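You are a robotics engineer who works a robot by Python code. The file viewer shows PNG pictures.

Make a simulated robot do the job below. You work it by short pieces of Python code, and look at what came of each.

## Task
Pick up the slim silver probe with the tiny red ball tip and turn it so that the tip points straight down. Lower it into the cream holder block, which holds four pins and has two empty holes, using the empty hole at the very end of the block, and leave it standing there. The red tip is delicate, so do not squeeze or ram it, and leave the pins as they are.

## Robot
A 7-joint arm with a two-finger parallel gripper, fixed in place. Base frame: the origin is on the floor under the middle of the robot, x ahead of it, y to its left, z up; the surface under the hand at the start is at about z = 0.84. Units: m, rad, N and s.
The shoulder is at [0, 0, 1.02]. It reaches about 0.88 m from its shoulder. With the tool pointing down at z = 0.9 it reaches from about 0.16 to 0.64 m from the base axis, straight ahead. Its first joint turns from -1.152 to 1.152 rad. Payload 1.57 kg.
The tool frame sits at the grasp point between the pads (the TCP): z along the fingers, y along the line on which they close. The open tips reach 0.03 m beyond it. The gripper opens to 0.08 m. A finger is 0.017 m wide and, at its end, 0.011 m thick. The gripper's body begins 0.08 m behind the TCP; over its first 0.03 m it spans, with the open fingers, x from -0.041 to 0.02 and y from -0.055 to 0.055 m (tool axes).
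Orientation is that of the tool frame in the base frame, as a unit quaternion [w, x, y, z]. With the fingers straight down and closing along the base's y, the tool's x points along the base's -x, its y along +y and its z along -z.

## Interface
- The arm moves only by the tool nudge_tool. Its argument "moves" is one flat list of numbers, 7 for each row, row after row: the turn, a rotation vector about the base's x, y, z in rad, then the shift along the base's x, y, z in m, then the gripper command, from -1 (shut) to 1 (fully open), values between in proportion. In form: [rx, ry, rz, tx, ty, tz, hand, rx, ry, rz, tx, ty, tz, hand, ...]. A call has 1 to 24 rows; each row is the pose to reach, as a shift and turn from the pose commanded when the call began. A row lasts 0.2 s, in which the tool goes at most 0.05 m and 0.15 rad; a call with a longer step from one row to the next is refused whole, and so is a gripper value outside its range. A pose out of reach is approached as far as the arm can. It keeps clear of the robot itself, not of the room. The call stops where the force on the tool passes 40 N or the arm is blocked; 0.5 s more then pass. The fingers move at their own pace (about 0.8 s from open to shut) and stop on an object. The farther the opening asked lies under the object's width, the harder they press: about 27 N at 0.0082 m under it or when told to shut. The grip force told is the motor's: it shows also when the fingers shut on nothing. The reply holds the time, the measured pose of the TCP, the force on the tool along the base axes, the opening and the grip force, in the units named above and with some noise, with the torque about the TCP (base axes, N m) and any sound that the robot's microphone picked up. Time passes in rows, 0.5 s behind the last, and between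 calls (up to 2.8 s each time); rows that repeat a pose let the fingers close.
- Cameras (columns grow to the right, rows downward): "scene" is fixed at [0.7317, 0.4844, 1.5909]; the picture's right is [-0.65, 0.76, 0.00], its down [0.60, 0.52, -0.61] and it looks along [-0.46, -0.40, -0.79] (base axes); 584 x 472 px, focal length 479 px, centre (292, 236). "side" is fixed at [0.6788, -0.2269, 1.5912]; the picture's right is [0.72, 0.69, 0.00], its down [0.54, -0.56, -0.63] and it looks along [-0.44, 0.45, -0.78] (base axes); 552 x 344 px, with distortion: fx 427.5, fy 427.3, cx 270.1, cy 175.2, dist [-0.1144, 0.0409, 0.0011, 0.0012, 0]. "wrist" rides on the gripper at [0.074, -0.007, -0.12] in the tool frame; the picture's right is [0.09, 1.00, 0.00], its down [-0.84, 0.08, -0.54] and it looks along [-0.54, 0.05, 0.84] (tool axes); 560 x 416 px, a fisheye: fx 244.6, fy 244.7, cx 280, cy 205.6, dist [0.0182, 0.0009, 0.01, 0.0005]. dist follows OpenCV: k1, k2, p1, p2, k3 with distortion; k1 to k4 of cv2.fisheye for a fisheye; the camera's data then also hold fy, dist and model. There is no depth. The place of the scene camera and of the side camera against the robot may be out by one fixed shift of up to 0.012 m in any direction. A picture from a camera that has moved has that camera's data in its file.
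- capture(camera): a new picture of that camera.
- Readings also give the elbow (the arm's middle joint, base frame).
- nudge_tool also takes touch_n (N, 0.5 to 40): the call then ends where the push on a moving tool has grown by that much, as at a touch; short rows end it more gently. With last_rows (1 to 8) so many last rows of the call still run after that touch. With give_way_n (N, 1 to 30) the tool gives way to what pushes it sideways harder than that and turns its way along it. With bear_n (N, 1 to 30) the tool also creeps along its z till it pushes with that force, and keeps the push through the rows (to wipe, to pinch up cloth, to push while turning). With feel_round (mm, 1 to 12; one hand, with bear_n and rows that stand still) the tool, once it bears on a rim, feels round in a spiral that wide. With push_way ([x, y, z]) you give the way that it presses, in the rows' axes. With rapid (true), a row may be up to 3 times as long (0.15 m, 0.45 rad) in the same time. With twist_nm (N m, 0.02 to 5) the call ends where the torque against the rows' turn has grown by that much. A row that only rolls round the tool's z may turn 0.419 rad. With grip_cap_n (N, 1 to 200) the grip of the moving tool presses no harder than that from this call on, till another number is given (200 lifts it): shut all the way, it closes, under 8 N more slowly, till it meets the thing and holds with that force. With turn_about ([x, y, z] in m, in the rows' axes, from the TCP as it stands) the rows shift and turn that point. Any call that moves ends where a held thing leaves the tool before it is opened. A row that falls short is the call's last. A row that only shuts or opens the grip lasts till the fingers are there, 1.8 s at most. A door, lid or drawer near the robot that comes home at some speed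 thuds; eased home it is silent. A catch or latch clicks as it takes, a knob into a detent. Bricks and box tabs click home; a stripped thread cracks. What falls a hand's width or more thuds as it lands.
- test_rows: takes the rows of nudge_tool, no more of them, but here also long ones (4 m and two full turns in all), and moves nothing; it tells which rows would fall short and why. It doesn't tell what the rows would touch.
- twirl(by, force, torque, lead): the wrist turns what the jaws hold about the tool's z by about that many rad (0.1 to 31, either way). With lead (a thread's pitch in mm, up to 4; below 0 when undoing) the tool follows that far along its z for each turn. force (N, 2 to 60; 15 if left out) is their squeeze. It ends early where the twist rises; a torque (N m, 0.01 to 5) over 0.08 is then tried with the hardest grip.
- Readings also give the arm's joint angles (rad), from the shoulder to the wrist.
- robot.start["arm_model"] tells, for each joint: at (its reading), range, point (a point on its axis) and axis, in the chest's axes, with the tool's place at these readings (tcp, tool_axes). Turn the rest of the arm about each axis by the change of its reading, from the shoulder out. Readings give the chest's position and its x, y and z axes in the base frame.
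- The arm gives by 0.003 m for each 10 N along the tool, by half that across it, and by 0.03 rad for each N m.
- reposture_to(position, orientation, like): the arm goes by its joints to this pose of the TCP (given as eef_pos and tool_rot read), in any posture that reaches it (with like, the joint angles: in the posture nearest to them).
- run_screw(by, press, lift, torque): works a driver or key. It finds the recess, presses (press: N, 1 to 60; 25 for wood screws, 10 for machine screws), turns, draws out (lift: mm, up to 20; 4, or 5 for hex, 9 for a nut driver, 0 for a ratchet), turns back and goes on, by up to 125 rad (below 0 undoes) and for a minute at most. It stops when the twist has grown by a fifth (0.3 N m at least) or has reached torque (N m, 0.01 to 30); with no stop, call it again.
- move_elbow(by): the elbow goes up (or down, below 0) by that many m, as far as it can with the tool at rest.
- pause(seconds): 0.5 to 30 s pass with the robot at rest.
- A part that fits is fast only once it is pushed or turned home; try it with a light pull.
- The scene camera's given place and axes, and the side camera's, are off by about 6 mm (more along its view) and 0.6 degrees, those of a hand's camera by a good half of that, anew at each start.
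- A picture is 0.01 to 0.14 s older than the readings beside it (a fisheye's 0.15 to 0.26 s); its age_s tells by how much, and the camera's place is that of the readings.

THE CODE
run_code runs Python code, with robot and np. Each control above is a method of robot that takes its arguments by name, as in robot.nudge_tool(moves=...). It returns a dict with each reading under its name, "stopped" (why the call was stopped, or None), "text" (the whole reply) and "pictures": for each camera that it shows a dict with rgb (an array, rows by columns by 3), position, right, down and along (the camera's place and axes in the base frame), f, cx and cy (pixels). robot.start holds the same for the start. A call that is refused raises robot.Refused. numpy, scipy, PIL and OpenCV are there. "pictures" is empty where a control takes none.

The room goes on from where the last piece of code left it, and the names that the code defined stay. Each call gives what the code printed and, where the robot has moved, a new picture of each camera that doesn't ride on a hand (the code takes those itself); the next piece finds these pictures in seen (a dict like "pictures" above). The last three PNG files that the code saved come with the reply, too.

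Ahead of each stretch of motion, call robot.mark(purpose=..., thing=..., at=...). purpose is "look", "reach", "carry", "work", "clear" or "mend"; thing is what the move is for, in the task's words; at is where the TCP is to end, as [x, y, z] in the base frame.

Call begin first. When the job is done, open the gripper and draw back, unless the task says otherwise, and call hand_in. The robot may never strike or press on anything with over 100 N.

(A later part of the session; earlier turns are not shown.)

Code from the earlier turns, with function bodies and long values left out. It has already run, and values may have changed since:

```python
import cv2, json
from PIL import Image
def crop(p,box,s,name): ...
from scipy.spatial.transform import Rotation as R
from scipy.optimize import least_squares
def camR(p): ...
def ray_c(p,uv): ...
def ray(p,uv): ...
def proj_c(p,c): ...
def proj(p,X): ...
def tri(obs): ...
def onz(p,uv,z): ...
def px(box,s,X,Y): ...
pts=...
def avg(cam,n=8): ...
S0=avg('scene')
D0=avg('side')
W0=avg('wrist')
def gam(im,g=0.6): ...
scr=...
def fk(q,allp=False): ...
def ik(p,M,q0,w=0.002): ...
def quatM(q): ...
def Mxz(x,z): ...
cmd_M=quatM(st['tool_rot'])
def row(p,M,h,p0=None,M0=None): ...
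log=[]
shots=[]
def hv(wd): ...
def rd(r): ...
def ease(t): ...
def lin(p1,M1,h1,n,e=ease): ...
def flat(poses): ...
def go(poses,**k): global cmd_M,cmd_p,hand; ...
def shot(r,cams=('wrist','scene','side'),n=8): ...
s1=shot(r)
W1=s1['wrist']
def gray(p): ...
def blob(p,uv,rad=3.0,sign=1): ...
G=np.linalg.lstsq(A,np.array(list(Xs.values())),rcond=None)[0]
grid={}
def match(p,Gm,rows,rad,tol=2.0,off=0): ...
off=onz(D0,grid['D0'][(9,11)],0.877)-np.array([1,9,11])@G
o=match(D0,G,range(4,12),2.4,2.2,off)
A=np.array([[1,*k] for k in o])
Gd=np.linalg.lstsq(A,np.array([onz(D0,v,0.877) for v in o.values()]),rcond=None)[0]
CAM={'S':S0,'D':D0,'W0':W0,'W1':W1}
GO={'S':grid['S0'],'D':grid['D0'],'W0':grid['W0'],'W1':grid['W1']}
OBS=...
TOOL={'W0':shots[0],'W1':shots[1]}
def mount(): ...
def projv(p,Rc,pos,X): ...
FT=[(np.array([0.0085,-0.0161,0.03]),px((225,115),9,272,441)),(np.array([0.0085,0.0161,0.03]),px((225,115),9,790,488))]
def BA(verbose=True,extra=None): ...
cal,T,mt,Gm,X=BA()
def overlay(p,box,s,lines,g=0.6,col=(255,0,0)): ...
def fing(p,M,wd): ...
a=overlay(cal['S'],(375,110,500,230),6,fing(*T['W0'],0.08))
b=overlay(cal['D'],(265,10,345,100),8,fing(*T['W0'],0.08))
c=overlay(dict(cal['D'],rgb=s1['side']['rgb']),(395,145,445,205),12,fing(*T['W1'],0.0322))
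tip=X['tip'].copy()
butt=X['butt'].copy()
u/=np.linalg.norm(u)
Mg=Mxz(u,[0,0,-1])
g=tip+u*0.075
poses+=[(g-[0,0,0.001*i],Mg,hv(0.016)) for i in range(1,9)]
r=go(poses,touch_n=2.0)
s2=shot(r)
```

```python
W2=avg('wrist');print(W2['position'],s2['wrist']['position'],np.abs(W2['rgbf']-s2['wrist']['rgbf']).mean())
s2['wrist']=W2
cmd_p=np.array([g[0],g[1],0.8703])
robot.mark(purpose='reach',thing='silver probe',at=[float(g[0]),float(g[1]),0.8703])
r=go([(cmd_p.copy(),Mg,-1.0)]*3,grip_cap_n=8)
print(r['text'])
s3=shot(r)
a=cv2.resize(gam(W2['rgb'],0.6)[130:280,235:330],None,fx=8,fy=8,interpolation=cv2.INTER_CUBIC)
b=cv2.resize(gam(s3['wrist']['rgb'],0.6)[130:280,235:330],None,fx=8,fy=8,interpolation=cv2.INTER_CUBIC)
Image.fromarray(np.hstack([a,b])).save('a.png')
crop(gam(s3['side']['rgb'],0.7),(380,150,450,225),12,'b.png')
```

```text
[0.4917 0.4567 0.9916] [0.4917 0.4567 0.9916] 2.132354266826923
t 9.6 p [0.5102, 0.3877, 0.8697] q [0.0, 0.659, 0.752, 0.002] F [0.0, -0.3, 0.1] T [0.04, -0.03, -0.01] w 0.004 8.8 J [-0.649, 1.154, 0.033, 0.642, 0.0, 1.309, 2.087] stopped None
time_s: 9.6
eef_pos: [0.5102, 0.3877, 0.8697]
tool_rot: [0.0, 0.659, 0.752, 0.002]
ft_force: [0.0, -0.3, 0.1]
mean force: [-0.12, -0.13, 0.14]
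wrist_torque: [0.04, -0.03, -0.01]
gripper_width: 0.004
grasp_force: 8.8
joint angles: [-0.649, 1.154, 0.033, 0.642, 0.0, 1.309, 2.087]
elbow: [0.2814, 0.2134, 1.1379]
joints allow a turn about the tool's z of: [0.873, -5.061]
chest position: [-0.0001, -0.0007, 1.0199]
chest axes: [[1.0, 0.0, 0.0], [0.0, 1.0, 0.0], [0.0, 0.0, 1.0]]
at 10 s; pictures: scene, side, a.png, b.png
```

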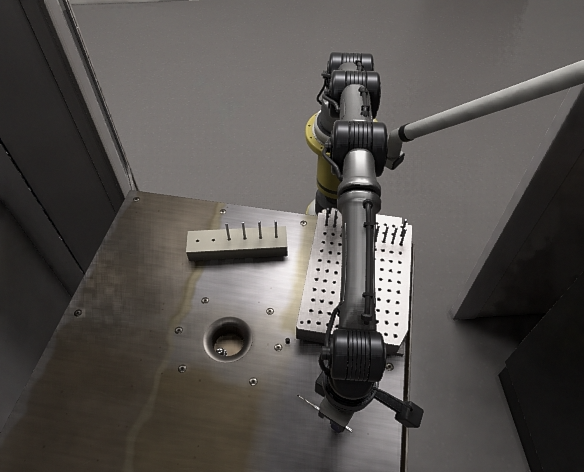

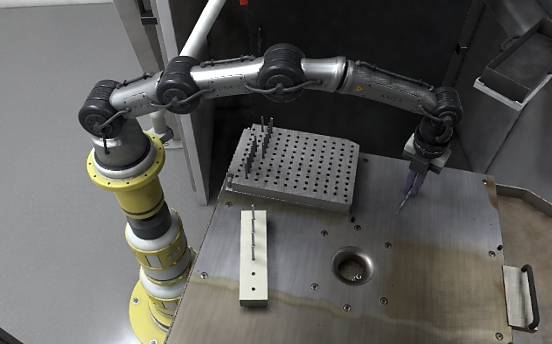

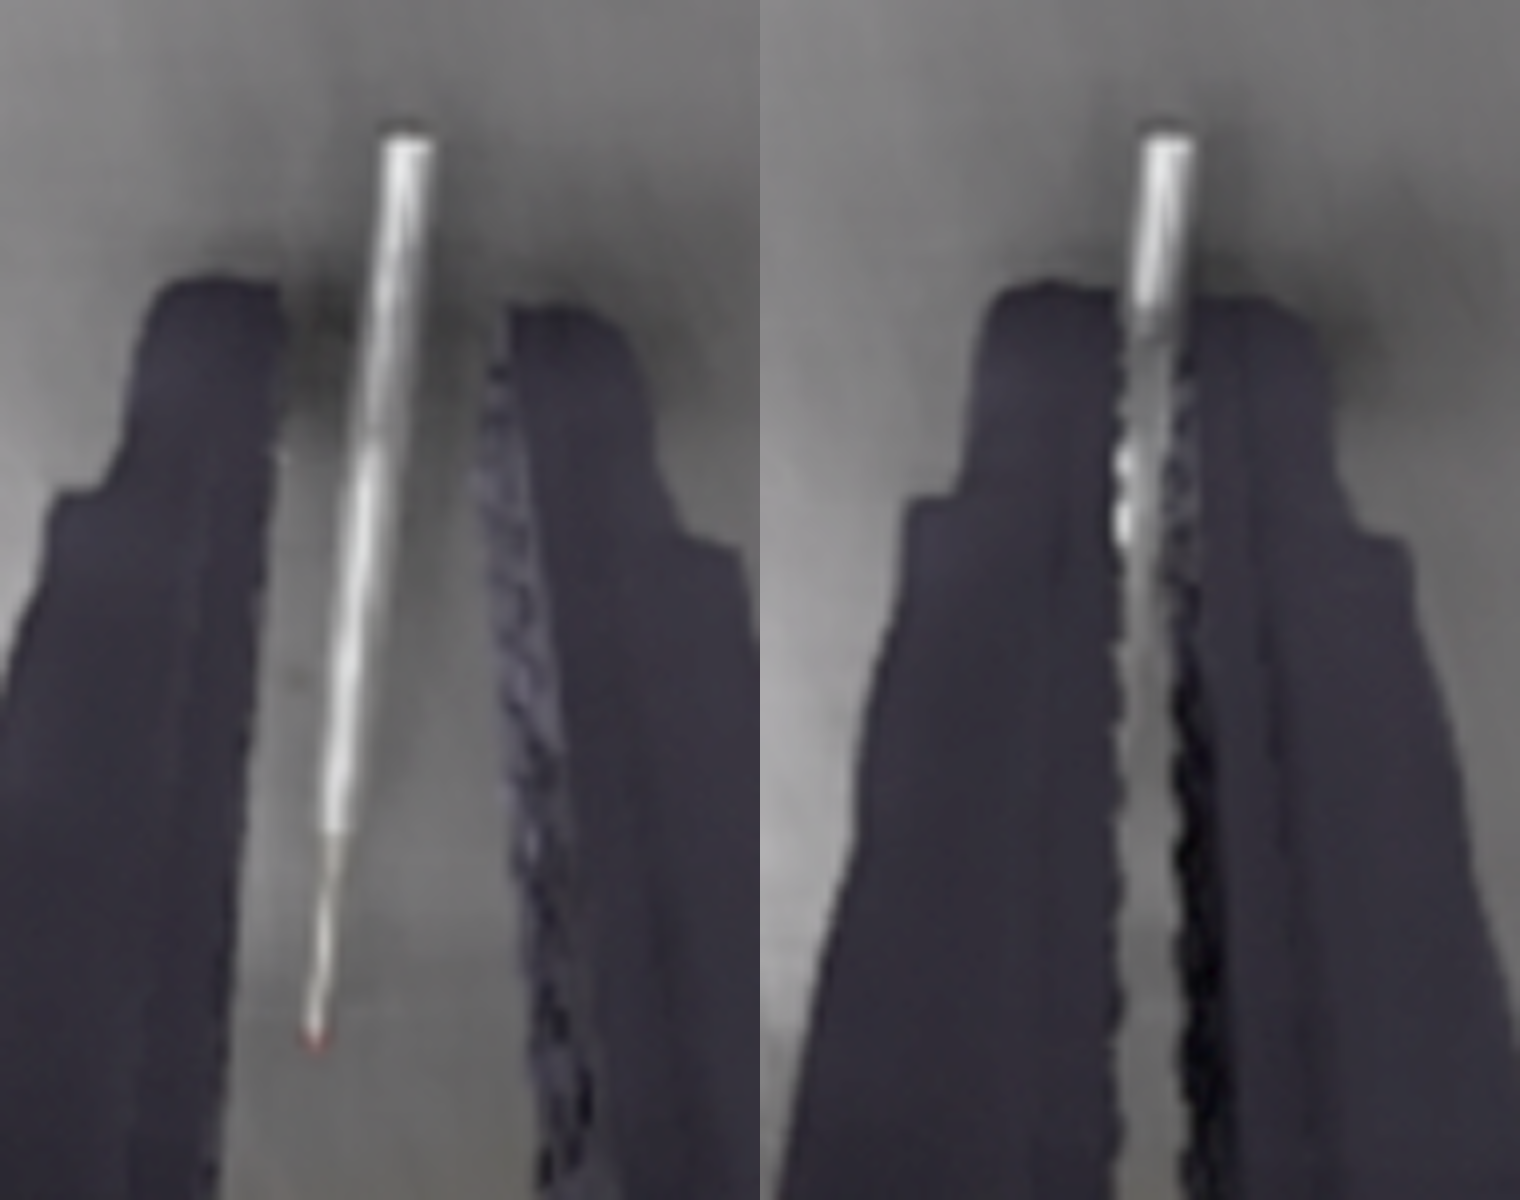

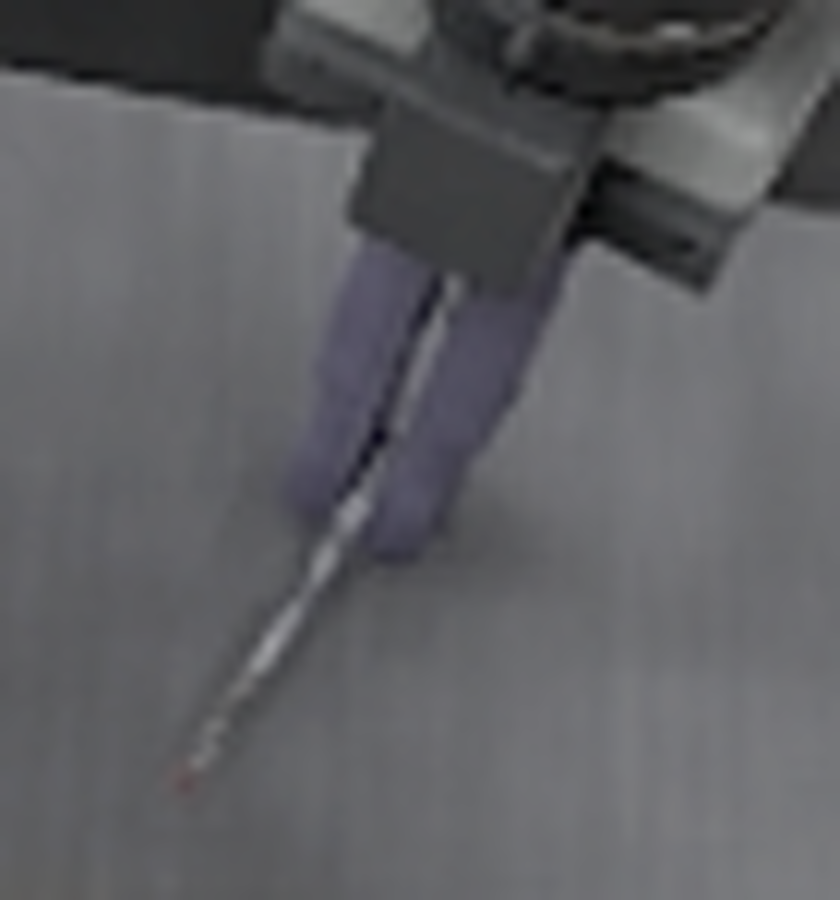

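```python
from scipy.interpolate import CubicSpline
CAM['W2']=W2;TOOL['W2']=s2
OBS+=[('tip','W2',np.array(px((235,130),8,314,1042)),0.3),('butt','W2',np.array(px((235,130),8,409,131)),0.6)]
def wristcal(p,pos,M):
    Rc=mt[1]@M.T;return dict(p,position=pos+M@mt[0],right=Rc[0],down=Rc[1],along=Rc[2])
def match2(p,rows,radf,tol=2.0):
    o={}
    for i in range(10):
        for j in rows:
            Xg=np.array([1,i,j])@Gm;uv=proj(p,Xg);dist=np.linalg.norm(Xg-p['position'])
            if not(8<uv[0]<552 and 8<uv[1]<408):continue
            b,c=blob(p,uv,radf/dist+1.2)
            if b is not None and c>0.4 and np.linalg.norm(b-uv)<tol:o[(i,j)]=b
    return o
GO['W2']={k:v for k,v in match2(wristcal(W2,s2['p'],s2['M']),range(6,12),0.55).items() if k[0]>=4};print(len(GO['W2']))
FT=[(np.array([0.0085,-0.0098,0.03]),px((235,130),8,281,285)),(np.array([0.0085,0.0098,0.03]),px((235,130),8,508,305))]
def extra(C,T,X,det):
    return [np.array([(X['tip'][2]-(T['W2'][0][2]-0.028))/0.0006,(X['butt'][2]-X['tip'][2])/0.001])]
cal,T,mt,Gm,X=BA(extra=extra)
for k in('tip','butt','h1','h2','h3','c1','c2','s8'):print(k,X[k])
pg,Mm=T['W2'];tipT=Mm.T@(X['tip']-pg);buttT=Mm.T@(X['butt']-pg);print('in hand',tipT,buttT,pg)
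```

```text
21
S grid rms 0.16876122283556627
D grid rms 0.14039229080648497
W0 grid rms 0.20771764053172834
W1 grid rms 0.17541114584231093
W2 grid rms 0.1711517140103247
finger [-0.8022 -0.0087]
finger [0.3752 0.0987]
[[-0.006  -0.0038  0.003 ]
 [-0.0017 -0.0015  0.0025]
 [ 0.0001  0.0016 -0.007 ]
 [-0.0003  0.     -0.001 ]
 [ 0.0008  0.0013  0.0019]
 [ 0.0006 -0.0005  0.0034]
 [-0.004  -0.0006 -0.0003]
 [-0.0001  0.     -0.    ]
 [ 0.0001 -0.     -0.0002]
 [-0.0003  0.0003  0.    ]
 [ 0.0002  0.0002 -0.0001]
 [ 0.0004 -0.0003 -0.    ]
 [-0.0002  0.0003  0.0003]]
tip [0.5203 0.312  0.8419]
butt [0.5069 0.4097 0.8421]
h1 [ 0.4295 -0.0206  0.8683]
h2 [0.408  0.0008 0.8684]
h3 [0.387  0.0217 0.8688]
c1 [ 0.4259 -0.0522  0.868 ]
c2 [ 0.4619 -0.0169  0.8686]
s8 [0.5499 0.2414 0.839 ]
in hand [-0.0754  0.0001  0.0277] [ 0.0232 -0.0002  0.0278] [0.5101 0.3867 0.8698]
at 10 s; pictures: none, as the robot has not moved
```

```python
H=X['h1'].copy()
az=np.radians(40);zf=np.array([np.cos(az),np.sin(az),0]);Mf=Mxz([0,0,1],zf)
tipT0=np.array([tipT[0],0,0.028])
pend=H+[0,0,0.015]-Mf@tipT0;print('end',pend)
way=np.array([cmd_p,cmd_p+[-0.006,-0.005,0.035],[0.475,0.30,0.985],[0.44,0.15,1.035],[0.415,0.015,1.03],pend+[0.0005,0.006,0.03],pend])
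d=np.r_[0,np.cumsum(np.linalg.norm(np.diff(way,axis=0),axis=1))];cs_=CubicSpline(d/d[-1],way,bc_type='natural');print(d[-1])
rv=R.from_matrix(Mf@cmd_M.T).as_rotvec();print(np.linalg.norm(rv))
N=24;poses=[];q=np.array(log[-1]['joint angles'])
def e2(t): return 0.6*ease(t)+0.4*(t-np.sin(2*np.pi*t)/(2*np.pi))*0+0.4*t
for i in range(1,N+1):
    s=ease(i/N);p=cs_(s);a=np.clip((s-0.05)/0.90,0,1);a=0.75*a+0.25*ease(a)
    M=R.from_rotvec(rv*a).as_matrix()@cmd_M;poses.append((p,M,-1.0))
    q,e=ik(p,M,q);ps=fk(q,True)[2]
    print(i,p,'tip',p+M@tipT0,'wrist',ps[5],'q',np.round(q,2),round(e,4))
f=np.array(flat(poses)).reshape(-1,7)
print('steps',np.linalg.norm(np.diff(f[:,3:6],axis=0),axis=1).max(),np.linalg.norm(np.diff(f[:,:3],axis=0),axis=1).max())
print(robot.test_rows(moves=flat(poses))['text'])
# where is the door post by the table's far corner?
crop(gam(W0['rgb'],0.6),(0,50,180,330),4,'a.png')
```

```text
end [ 0.408  -0.0386  0.9587]
0.5466184593393342
1.8056122316799257
1 [0.5103 0.3858 0.8731] tip [0.5204 0.311  0.8451] wrist [0.5103 0.3858 1.0941] q [-0.65  1.16  0.02  0.63  0.    1.33  2.08] 0.0
2 [0.509  0.3851 0.8811] tip [0.5191 0.3104 0.8531] wrist [0.5091 0.3851 1.1021] q [-0.65  1.15  0.02  0.64  0.    1.34  2.09] 0.0
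3 [0.5069 0.3836 0.8936] tip [0.517  0.3088 0.8656] wrist [0.507  0.3836 1.1146] q [-0.65  1.12  0.02  0.65  0.    1.35  2.09] 0.0
4 [0.5038 0.3796 0.9095] tip [0.513  0.3056 0.8793] wrist [0.5011 0.3728 1.1304] q [-0.64  1.04  0.05  0.73  0.02  1.29  2.09] 0.0
5 [0.4993 0.371  0.9272] tip [0.5072 0.2984 0.8933] wrist [0.4918 0.3527 1.1473] q [-0.62  0.92  0.09  0.85  0.05  1.2   2.09] 0.0
6 [0.4933 0.3564 0.9453] tip [0.4997 0.2859 0.9069] wrist [0.4794 0.3241 1.1635] q [-0.6   0.79  0.14  0.99  0.1   1.08  2.07] 0.0
7 [0.486  0.3358 0.9629] tip [0.4909 0.2684 0.9193] wrist [0.464  0.2875 1.1774] q [-0.56  0.65  0.2   1.14  0.16  0.96  2.03] 0.0
8 [0.4781 0.3104 0.9792] tip [0.4815 0.2469 0.9299] wrist [0.446  0.2443 1.1877] q [-0.5   0.51  0.25  1.29  0.26  0.83  1.95] 0.0
9 [0.4701 0.2823 0.9939] tip [0.4724 0.2239 0.9386] wrist [0.4262 0.1977 1.1933] q [-0.44  0.37  0.31  1.42  0.41  0.71  1.82] 0.0
10 [0.4624 0.2526 1.0067] tip [0.4641 0.2005 0.9454] wrist [0.4051 0.1498 1.1937] q [-0.36  0.24  0.39  1.53  0.63  0.63  1.62] 0.0
11 [0.4552 0.2218 1.0175] tip [0.4568 0.1769 0.9507] wrist [0.3833 0.1022 1.1889] q [-0.26  0.1   0.51  1.6   0.9   0.6   1.37] 0.0
12 [0.4483 0.19   1.0263] tip [0.4505 0.1532 0.9548] wrist [0.3612 0.0562 1.1791] q [-0.16 -0.04  0.65  1.64  1.16  0.63  1.11] 0.0
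13 [0.4416 0.1576 1.0335] tip [0.4452 0.1292 0.9583] wrist [0.3395 0.0127 1.1655] q [-0.04 -0.15  0.77  1.67  1.38  0.71  0.9 ] 0.0
14 [0.4349 0.1248 1.0392] tip [0.4405 0.105  0.9615] wrist [ 0.3186 -0.0275  1.1493] q [ 0.08 -0.23  0.86  1.7   1.53  0.82  0.75] 0.0
15 [0.4286 0.0925 1.0424] tip [0.4366 0.0808 0.9632] wrist [ 0.2993 -0.0637  1.1304] q [ 0.21 -0.26  0.93  1.73  1.63  0.95  0.64] 0.0
16 [0.4228 0.0615 1.0416] tip [0.4335 0.0573 0.962 ] wrist [ 0.2824 -0.0955  1.1087] q [ 0.32 -0.27  0.99  1.74  1.69  1.08  0.57] 0.0
17 [0.4178 0.0327 1.0363] tip [0.4312 0.0352 0.957 ] wrist [ 0.2682 -0.1227  1.0842] q [ 0.43 -0.25  1.05  1.74  1.73  1.2   0.5 ] 0.0
18 [0.4138 0.0069 1.0262] tip [0.4298 0.0148 0.9478] wrist [ 0.2568 -0.1455  1.0576] q [ 0.51 -0.2   1.1   1.72  1.75  1.3   0.45] 0.0
19 [ 0.4108 -0.0142  1.0126] tip [ 0.4291 -0.0018  0.9353] wrist [ 0.2481 -0.1628  1.0301] q [ 0.58 -0.15  1.15  1.69  1.76  1.39  0.4 ] 0.0
20 [ 0.4091 -0.0281  0.9972] tip [ 0.4293 -0.0122  0.921 ] wrist [ 0.2421 -0.1728  1.0037] q [ 0.62 -0.09  1.19  1.66  1.78  1.45  0.36] 0.0
21 [ 0.4083 -0.0349  0.9821] tip [ 0.4297 -0.0169  0.9067] wrist [ 0.239  -0.177   0.9821] q [ 0.64 -0.04  1.22  1.62  1.8   1.49  0.32] 0.0
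22 [ 0.4081 -0.0374  0.9696] tip [ 0.4295 -0.0194  0.8942] wrist [ 0.2388 -0.1794  0.9696] q [ 0.64 -0.    1.24  1.6   1.79  1.5   0.3 ] 0.0
23 [ 0.408  -0.0383  0.9615] tip [ 0.4295 -0.0204  0.8861] wrist [ 0.2388 -0.1804  0.9615] q [0.65 0.02 1.25 1.58 1.79 1.51 0.28] 0.0
24 [ 0.408  -0.0386  0.9587] tip [ 0.4295 -0.0206  0.8833] wrist [ 0.2387 -0.1807  0.9587] q [0.65 0.03 1.26 1.58 1.79 1.51 0.28] 0.0
steps 0.03393037367503535 0.14043666666357188
every row is in reach
at 10 s; pictures: scene, side, a.png
```

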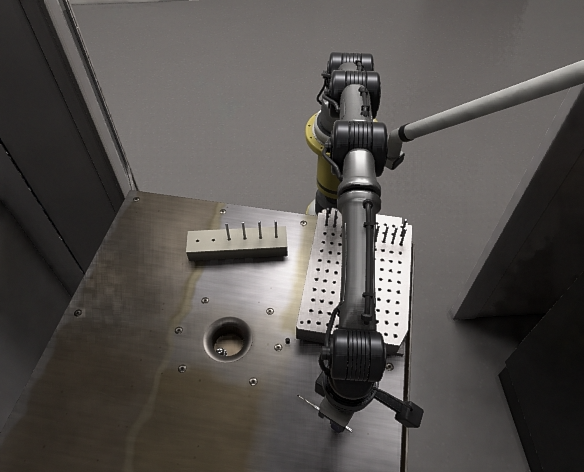

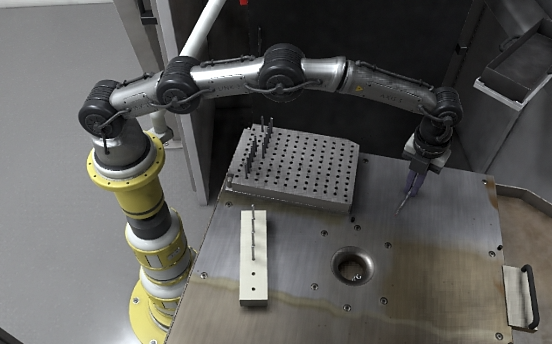

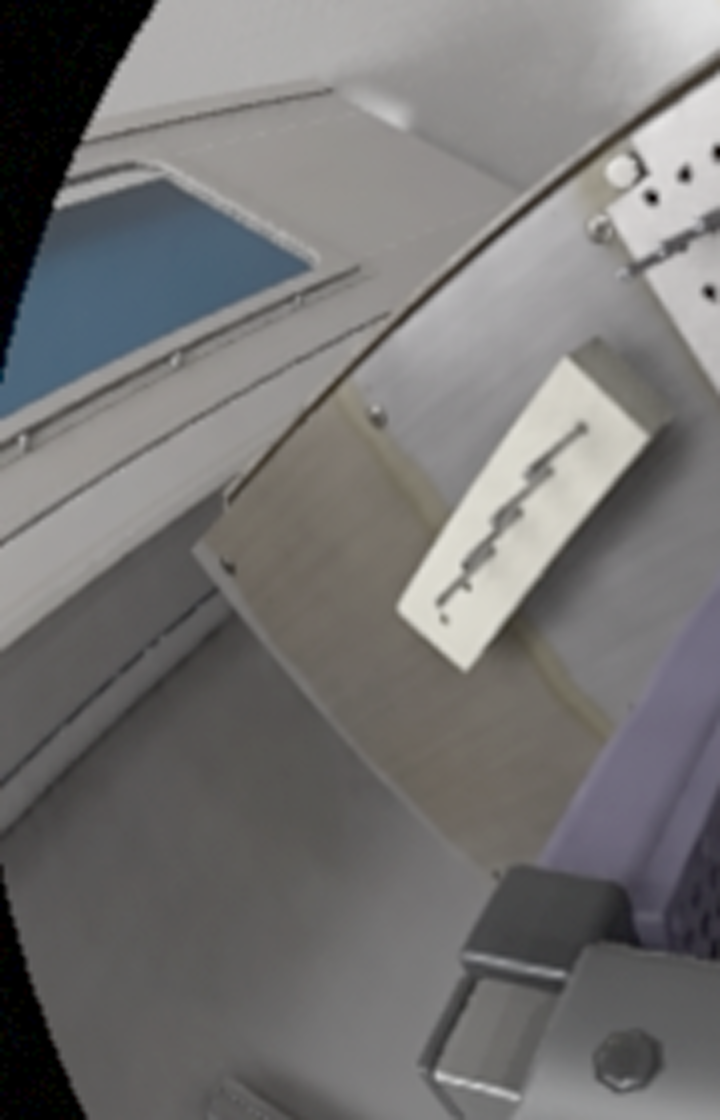

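```python
print('door foot',onz(cal['W0'],px((0,50),4,330,85),0),onz(cal['W0'],px((0,50),4,520,192),0))
robot.mark(purpose='carry',thing='silver probe',at=[float(v) for v in pend])
r=go(poses)
print(r['text'])
s4=shot(r)
crop(gam(s4['wrist']['rgb'],0.7),(0,0,560,416),2,'a.png')
def views(s,name,tipw=None):
    L=[] if tipw is None else tipw
    a=overlay(dict(cal['S'],rgb=s['scene']['rgb']),(165,180,235,260),12,L,0.8)
    b=overlay(dict(cal['D'],rgb=s['side']['rgb']),(220,230,290,310),12,L,0.8)
    Image.fromarray(np.hstack([a,b])).save(name)
views(s4,'b.png')
views(s4,'c.png',[s4['p']+s4['M']@tipT,s4['p']+s4['M']@buttT,H])
```

```text
door foot [ 0.1573 -0.8335  0.    ] [ 0.3433 -0.5032  0.    ]
t 11.5 p [0.4908, 0.3472, 0.9556] q [-0.032, 0.689, 0.718, 0.094] F [0.4, 0.1, 0.1] T [0.0, 0.01, -0.02] w 0.0006 0.1 J [-0.578, 0.709, 0.18, 1.068, 0.124, 1.018, 2.049] stopped stopped in row 8: the held thing left the tool; the commanded pose is now the measured one
time_s: 11.5
eef_pos: [0.4908, 0.3472, 0.9556]
tool_rot: [-0.032, 0.689, 0.718, 0.094]
ft_force: [0.4, 0.1, 0.1]
wrist_torque: [0.0, 0.01, -0.02]
gripper_width: 0.0006
grasp_force: 0.1
joint angles: [-0.578, 0.709, 0.18, 1.068, 0.124, 1.018, 2.049]
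elbow: [0.2374, 0.1557, 1.257]
joints allow a turn about the tool's z of: [0.873, -5.061]
chest position: [-0.0001, -0.0008, 1.0199]
chest axes: [[1.0, -0.0001, 0.0], [0.0001, 1.0, 0.0], [0.0, 0.0, 1.0]]
heard: thud
stopped in row 8: the held thing left the tool; the commanded pose is now the measured one
at 12 s; pictures: scene, side, a.png, b.png, c.png
```

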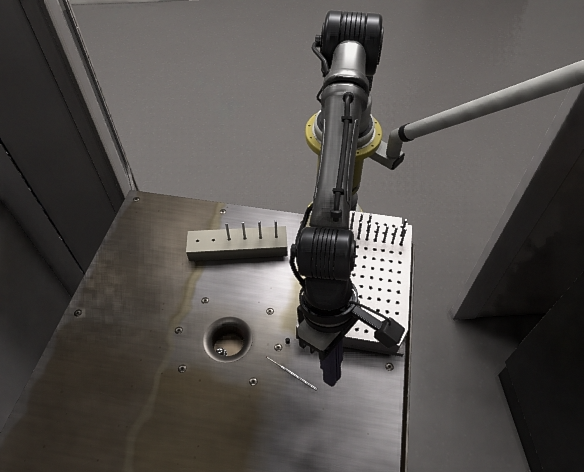

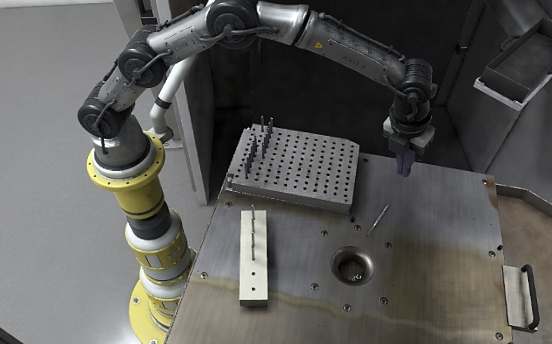

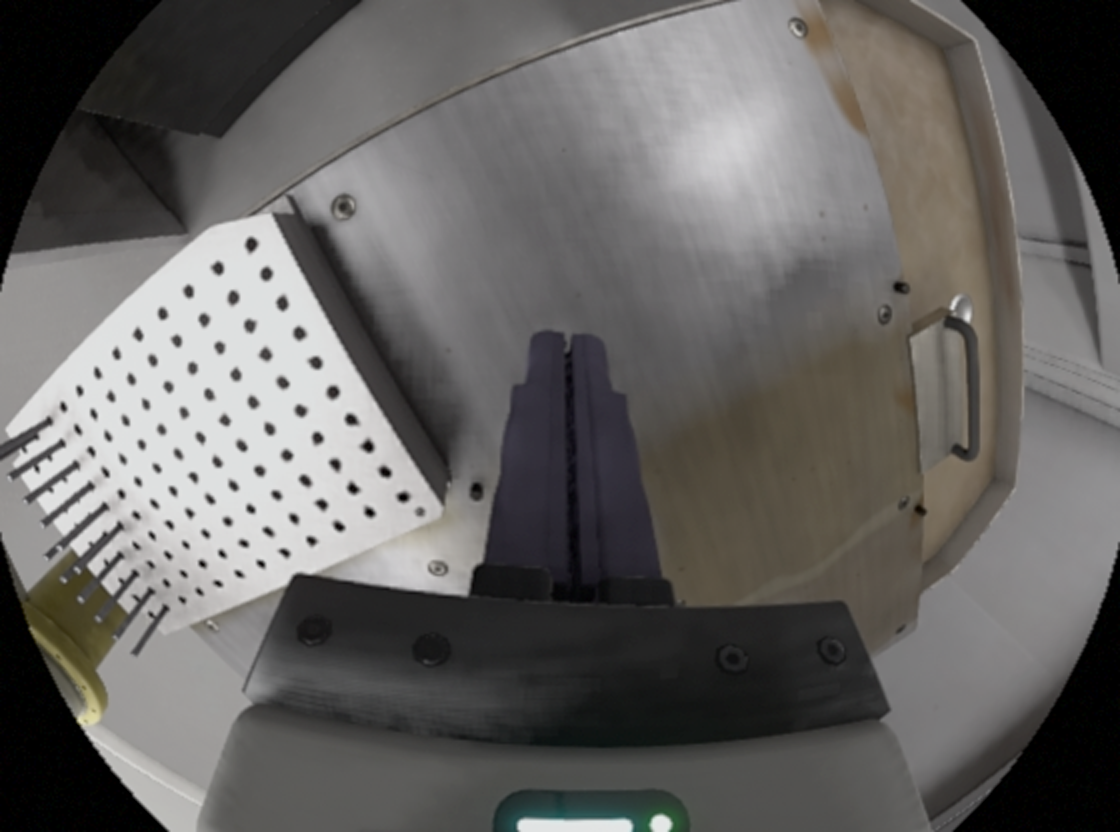

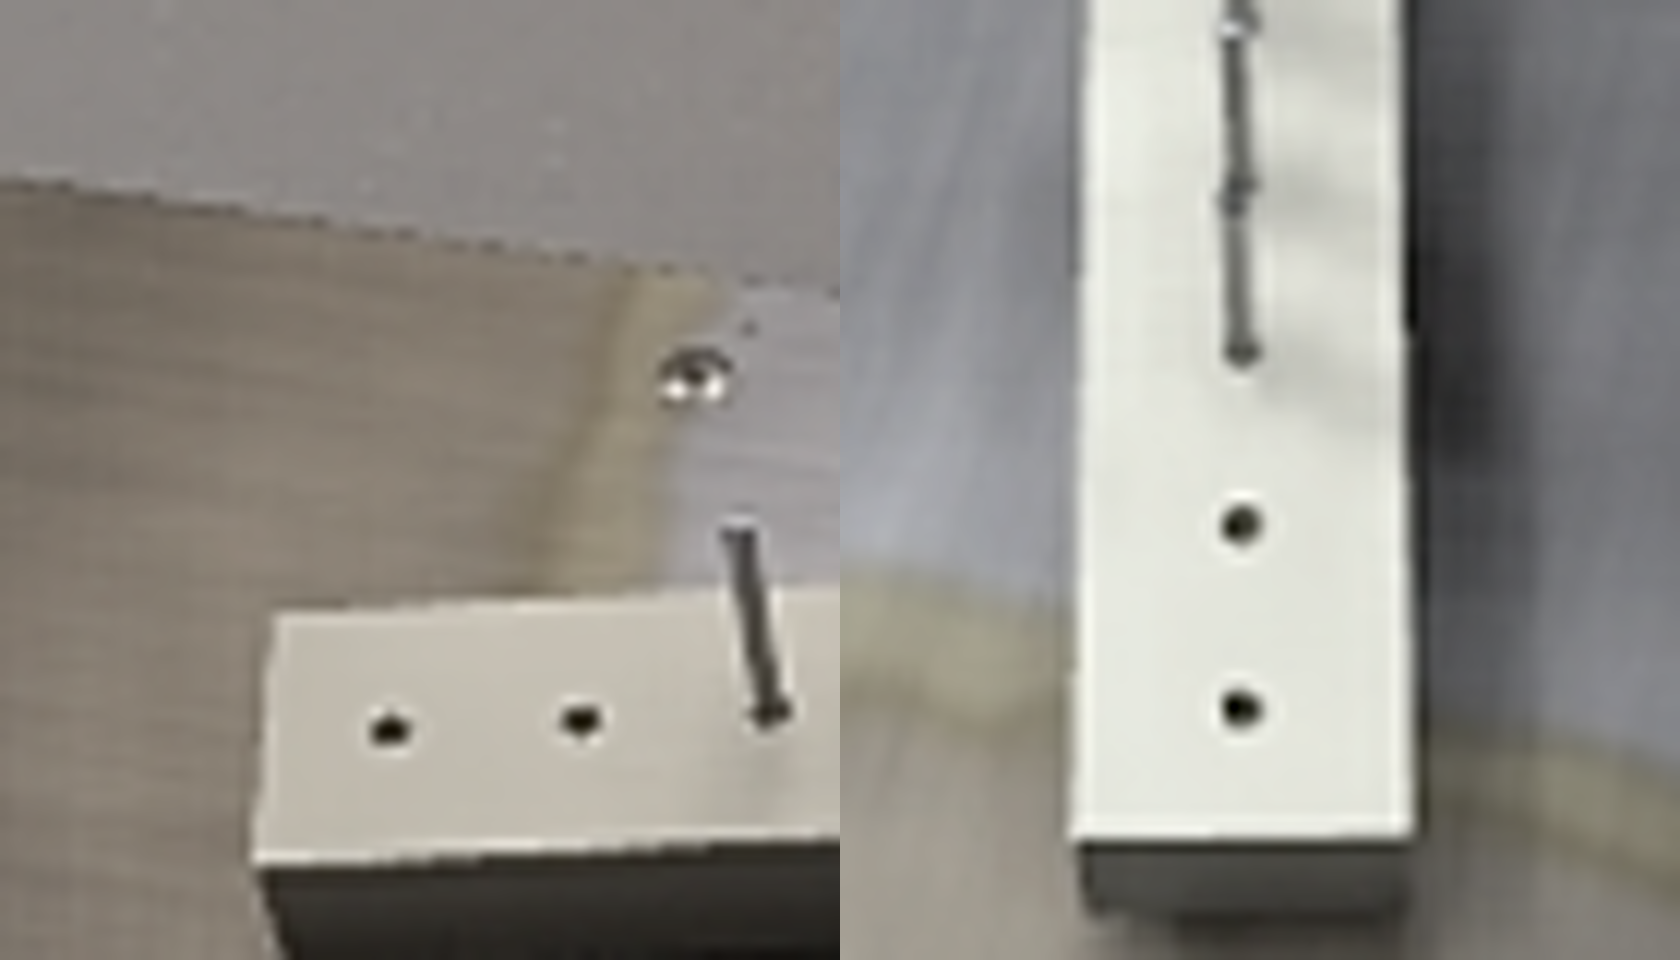

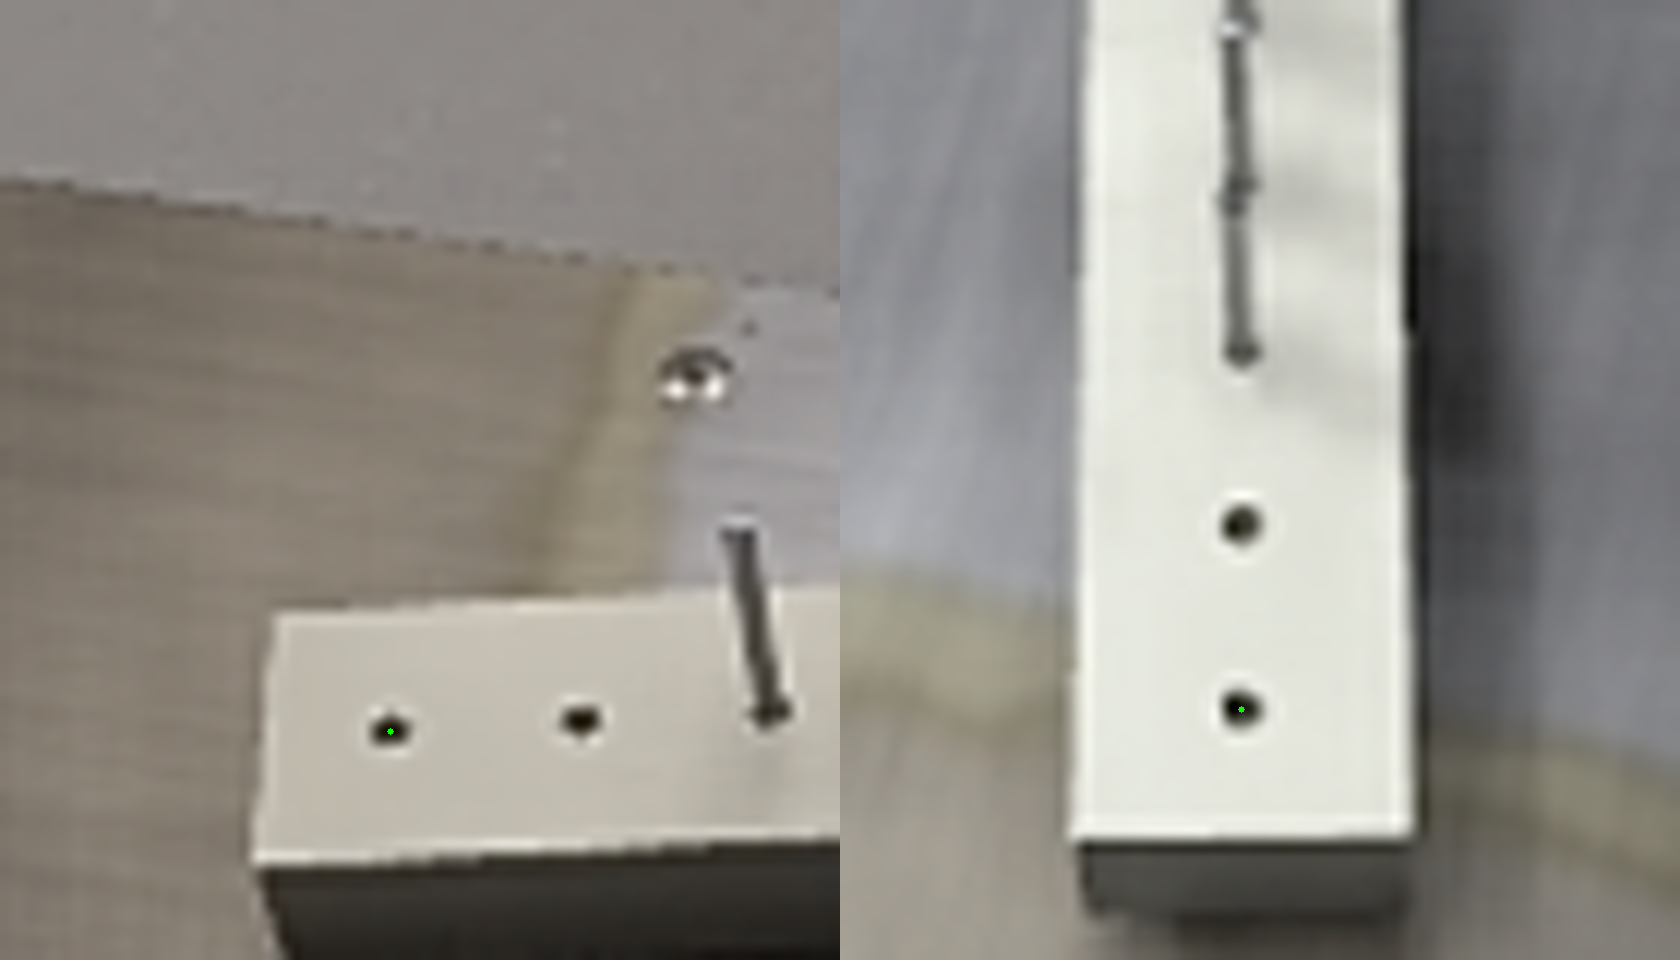

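```python
cmd_p=np.array(r['eef_pos']);cmd_M=quatM(r['tool_rot']);hand=hv(0.0006)
S5=avg('scene');D5=avg('side');W5=avg('wrist')
print(np.abs(S5['rgbf']-s4['scene']['rgbf']).max())
crop(gam(S5['rgb'],0.8),(250,335,340,405),12,'a.png')
crop(gam(D5['rgb'],0.7),(345,190,410,255),14,'b.png')
crop(gam(W5['rgb'],0.4),(250,150,320,250),10,'c.png')
```

```text
2.125
at 12 s; pictures: a.png, b.png, c.png
```

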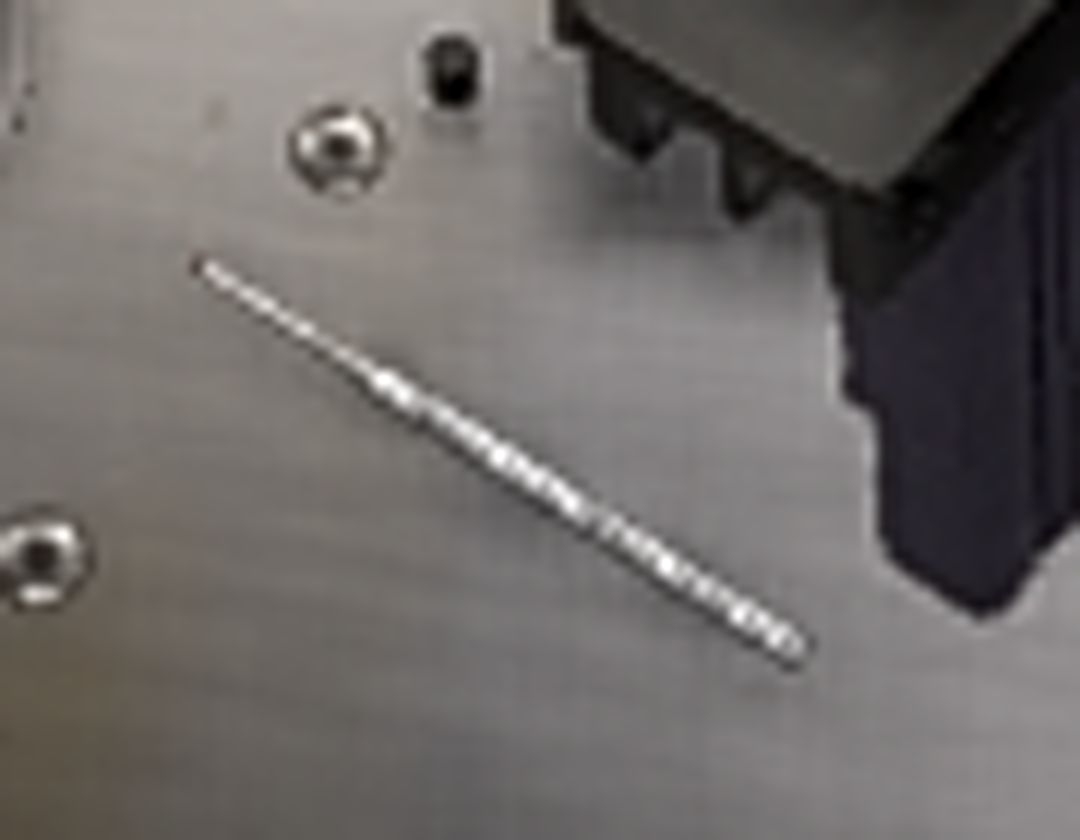

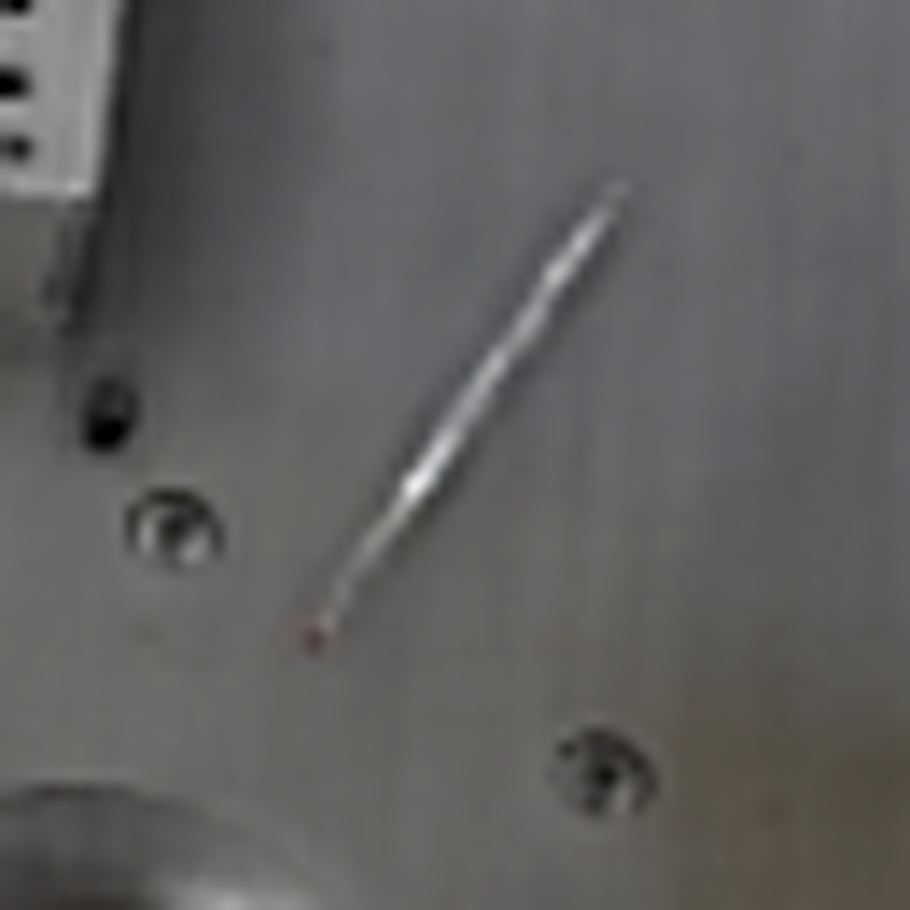

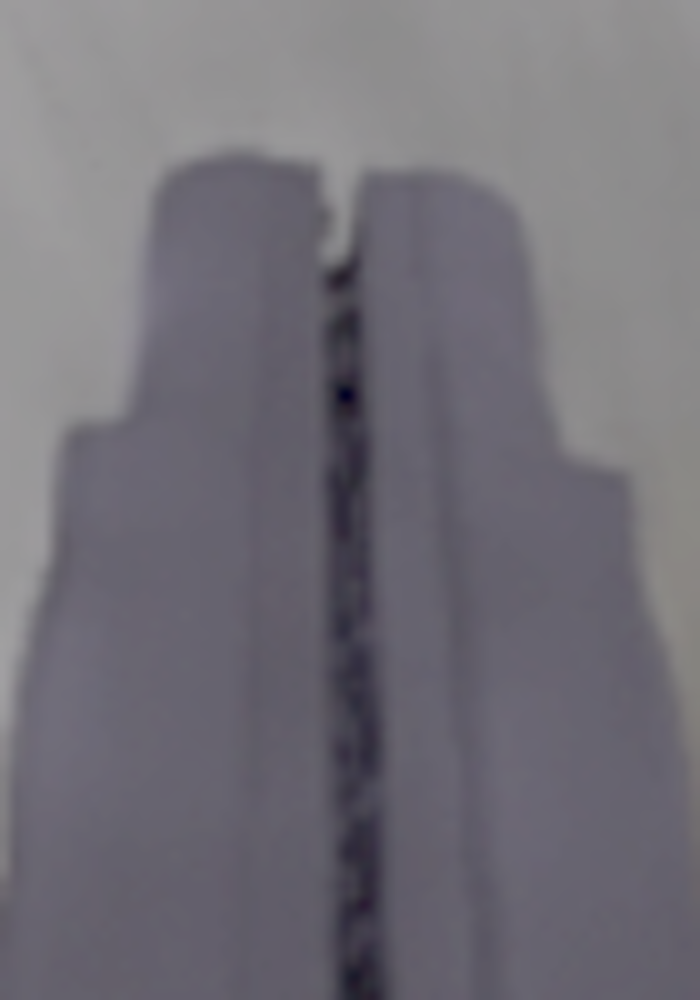

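```python
t2=tri([(cal['S'],px((250,335),12,198,264)),(cal['D'],px((345,190),14,314,638))])
b2=tri([(cal['S'],px((250,335),12,806,658)),(cal['D'],px((345,190),14,622,182))])
print(t2,b2,np.linalg.norm(t2[0]-b2[0]))
for nm,uvs in dict(stud=[px((250,335),12,452,50),px((345,190),14,110,388)],studfoot=[px((250,335),12,452,90),px((345,190),14,105,430)]).items():
    print(nm,tri([(cal['S'],uvs[0]),(cal['D'],uvs[1])]))
# pad details
def big(p,box,s,lo,hi):
    x0,y0,x1,y1=box
    c=np.clip((p['rgbf'][y0:y1,x0:x1]-lo)/(hi-lo),0,1)
    return (255*np.clip(cv2.resize(c,None,fx=s,fy=s,interpolation=cv2.INTER_LANCZOS4),0,1)).astype(np.uint8)
Image.fromarray(np.hstack([big(W1,(300,160,345,230),14,10,110),big(W0,(332,160,377,230),14,50,130)])).save('a.png')
Image.fromarray(np.hstack([big(W2,(255,155,315,225),14,10,120),big(s3['wrist'],(255,155,315,225),14,10,160)])).save('b.png')
```

```text
(array([0.506 , 0.2296, 0.8414]), [0.0003, 0.0003]) (array([0.4932, 0.3286, 0.8423]), [0.0001, 0.0001]) 0.09976198826111776
stud (array([0.4613, 0.2378, 0.8508]), [0.0004, 0.0004])
studfoot (array([0.462 , 0.2383, 0.8397]), [0.0003, 0.0003])
at 12 s; pictures: a.png, b.png
```

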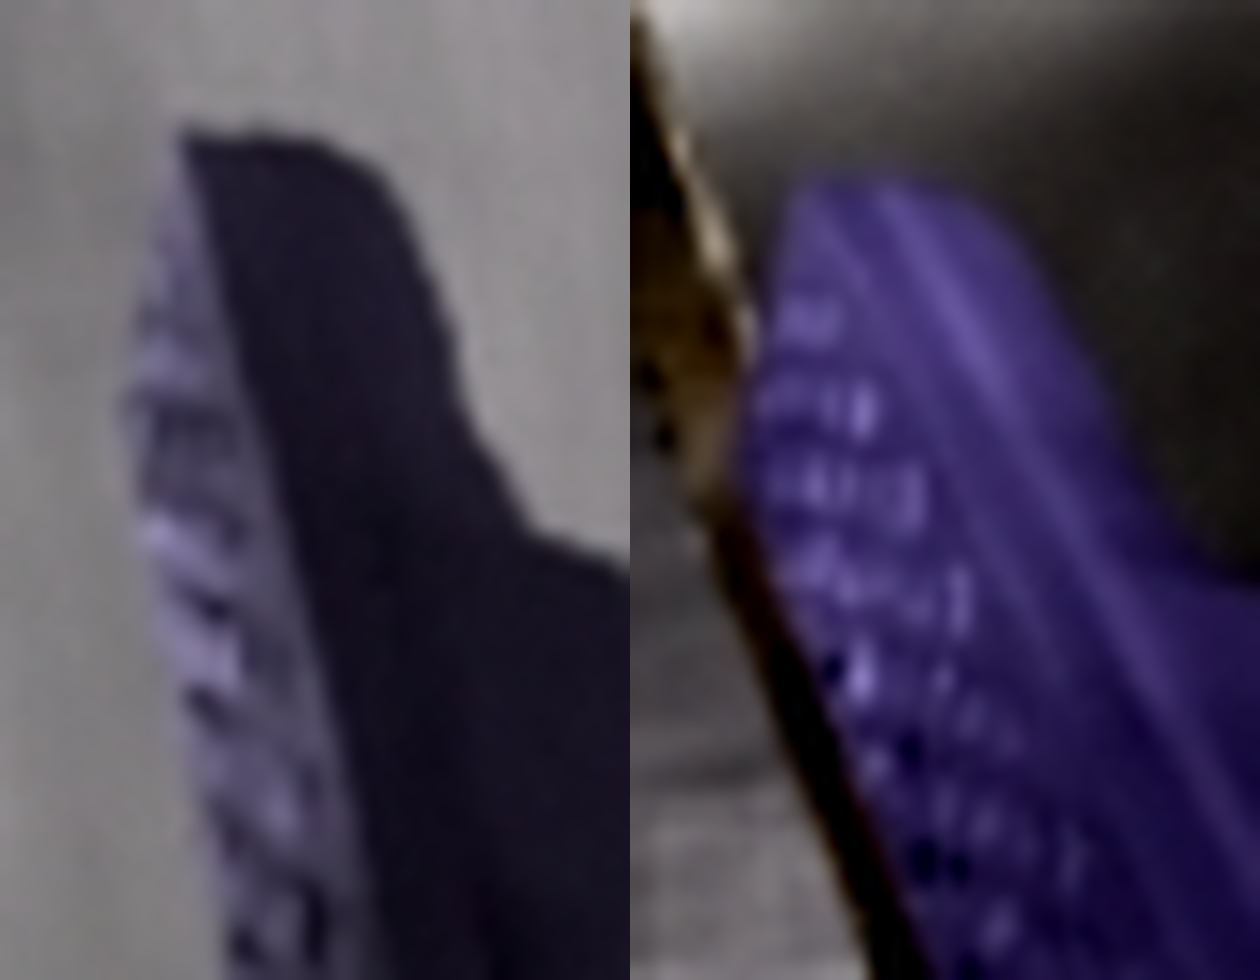

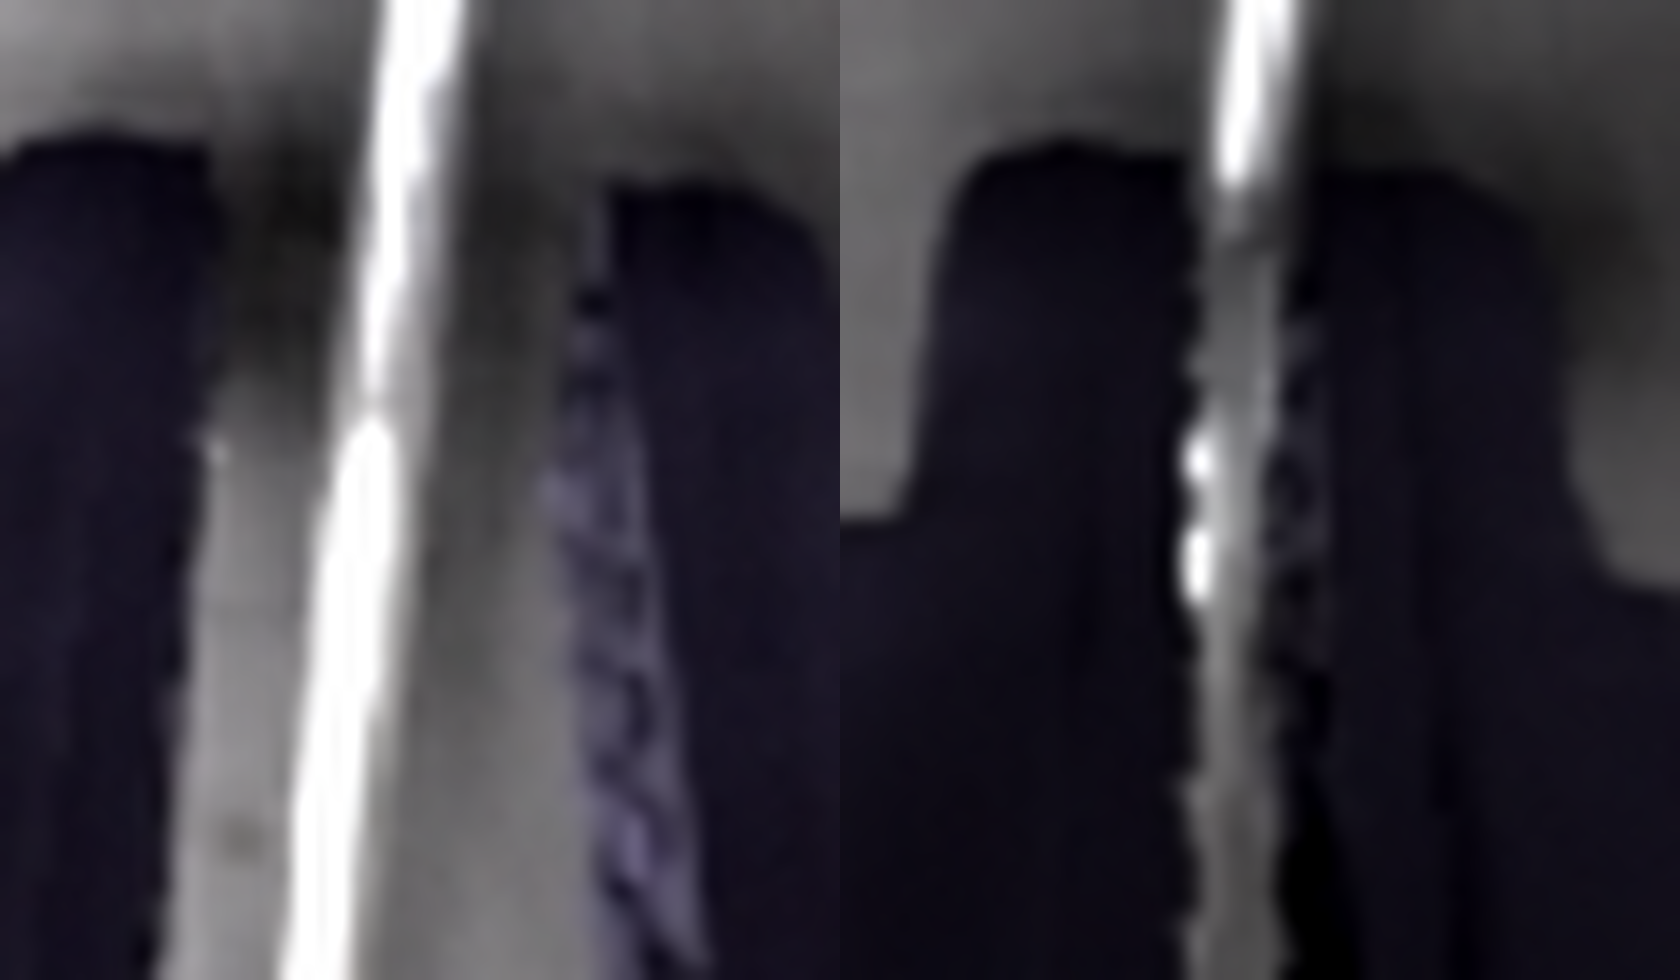

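```python
tip=t2[0].copy();u=b2[0]-t2[0];u[2]=0;u/=np.linalg.norm(u)
Mg=Mxz(u,[0,0,-1]);g=tip+u*0.060;g[2]=0.876;print(g,u)
h=hv(0.018)
poses=lin(g,Mg,h,8)
poses=[(p+np.array([0,0,0.012*np.sin(np.pi*ease((i+1)/8))]),M,hand+(h-hand)*min(1,(i+1)/3)) for i,(p,M,_) in enumerate(poses)]
robot.mark(purpose='mend',thing='silver probe',at=[float(g[0]),float(g[1]),0.8695])
r=go(poses)
s6=shot(r)
crop(gam(s6['wrist']['rgb'],0.6),(200,110,370,280),6,'a.png')
def inhand(p,uv,z):
    d=mt[1].T@ray_c(p,uv);return mt[0]+d*(z-mt[0][2])/d[2]
```

```text
[0.4983 0.2892 0.876 ] [-0.1283  0.9917  0.    ]
t 13.6 p [0.4966, 0.2882, 0.875] q [-0.003, 0.661, 0.75, 0.001] F [0.3, 0.6, -0.4] T [-0.01, 0.01, -0.02] w 0.0175 0.1 J [-0.524, 0.815, 0.222, 1.058, 0.009, 1.045, 1.963] stopped None
at 14 s; pictures: scene, side, a.png
```

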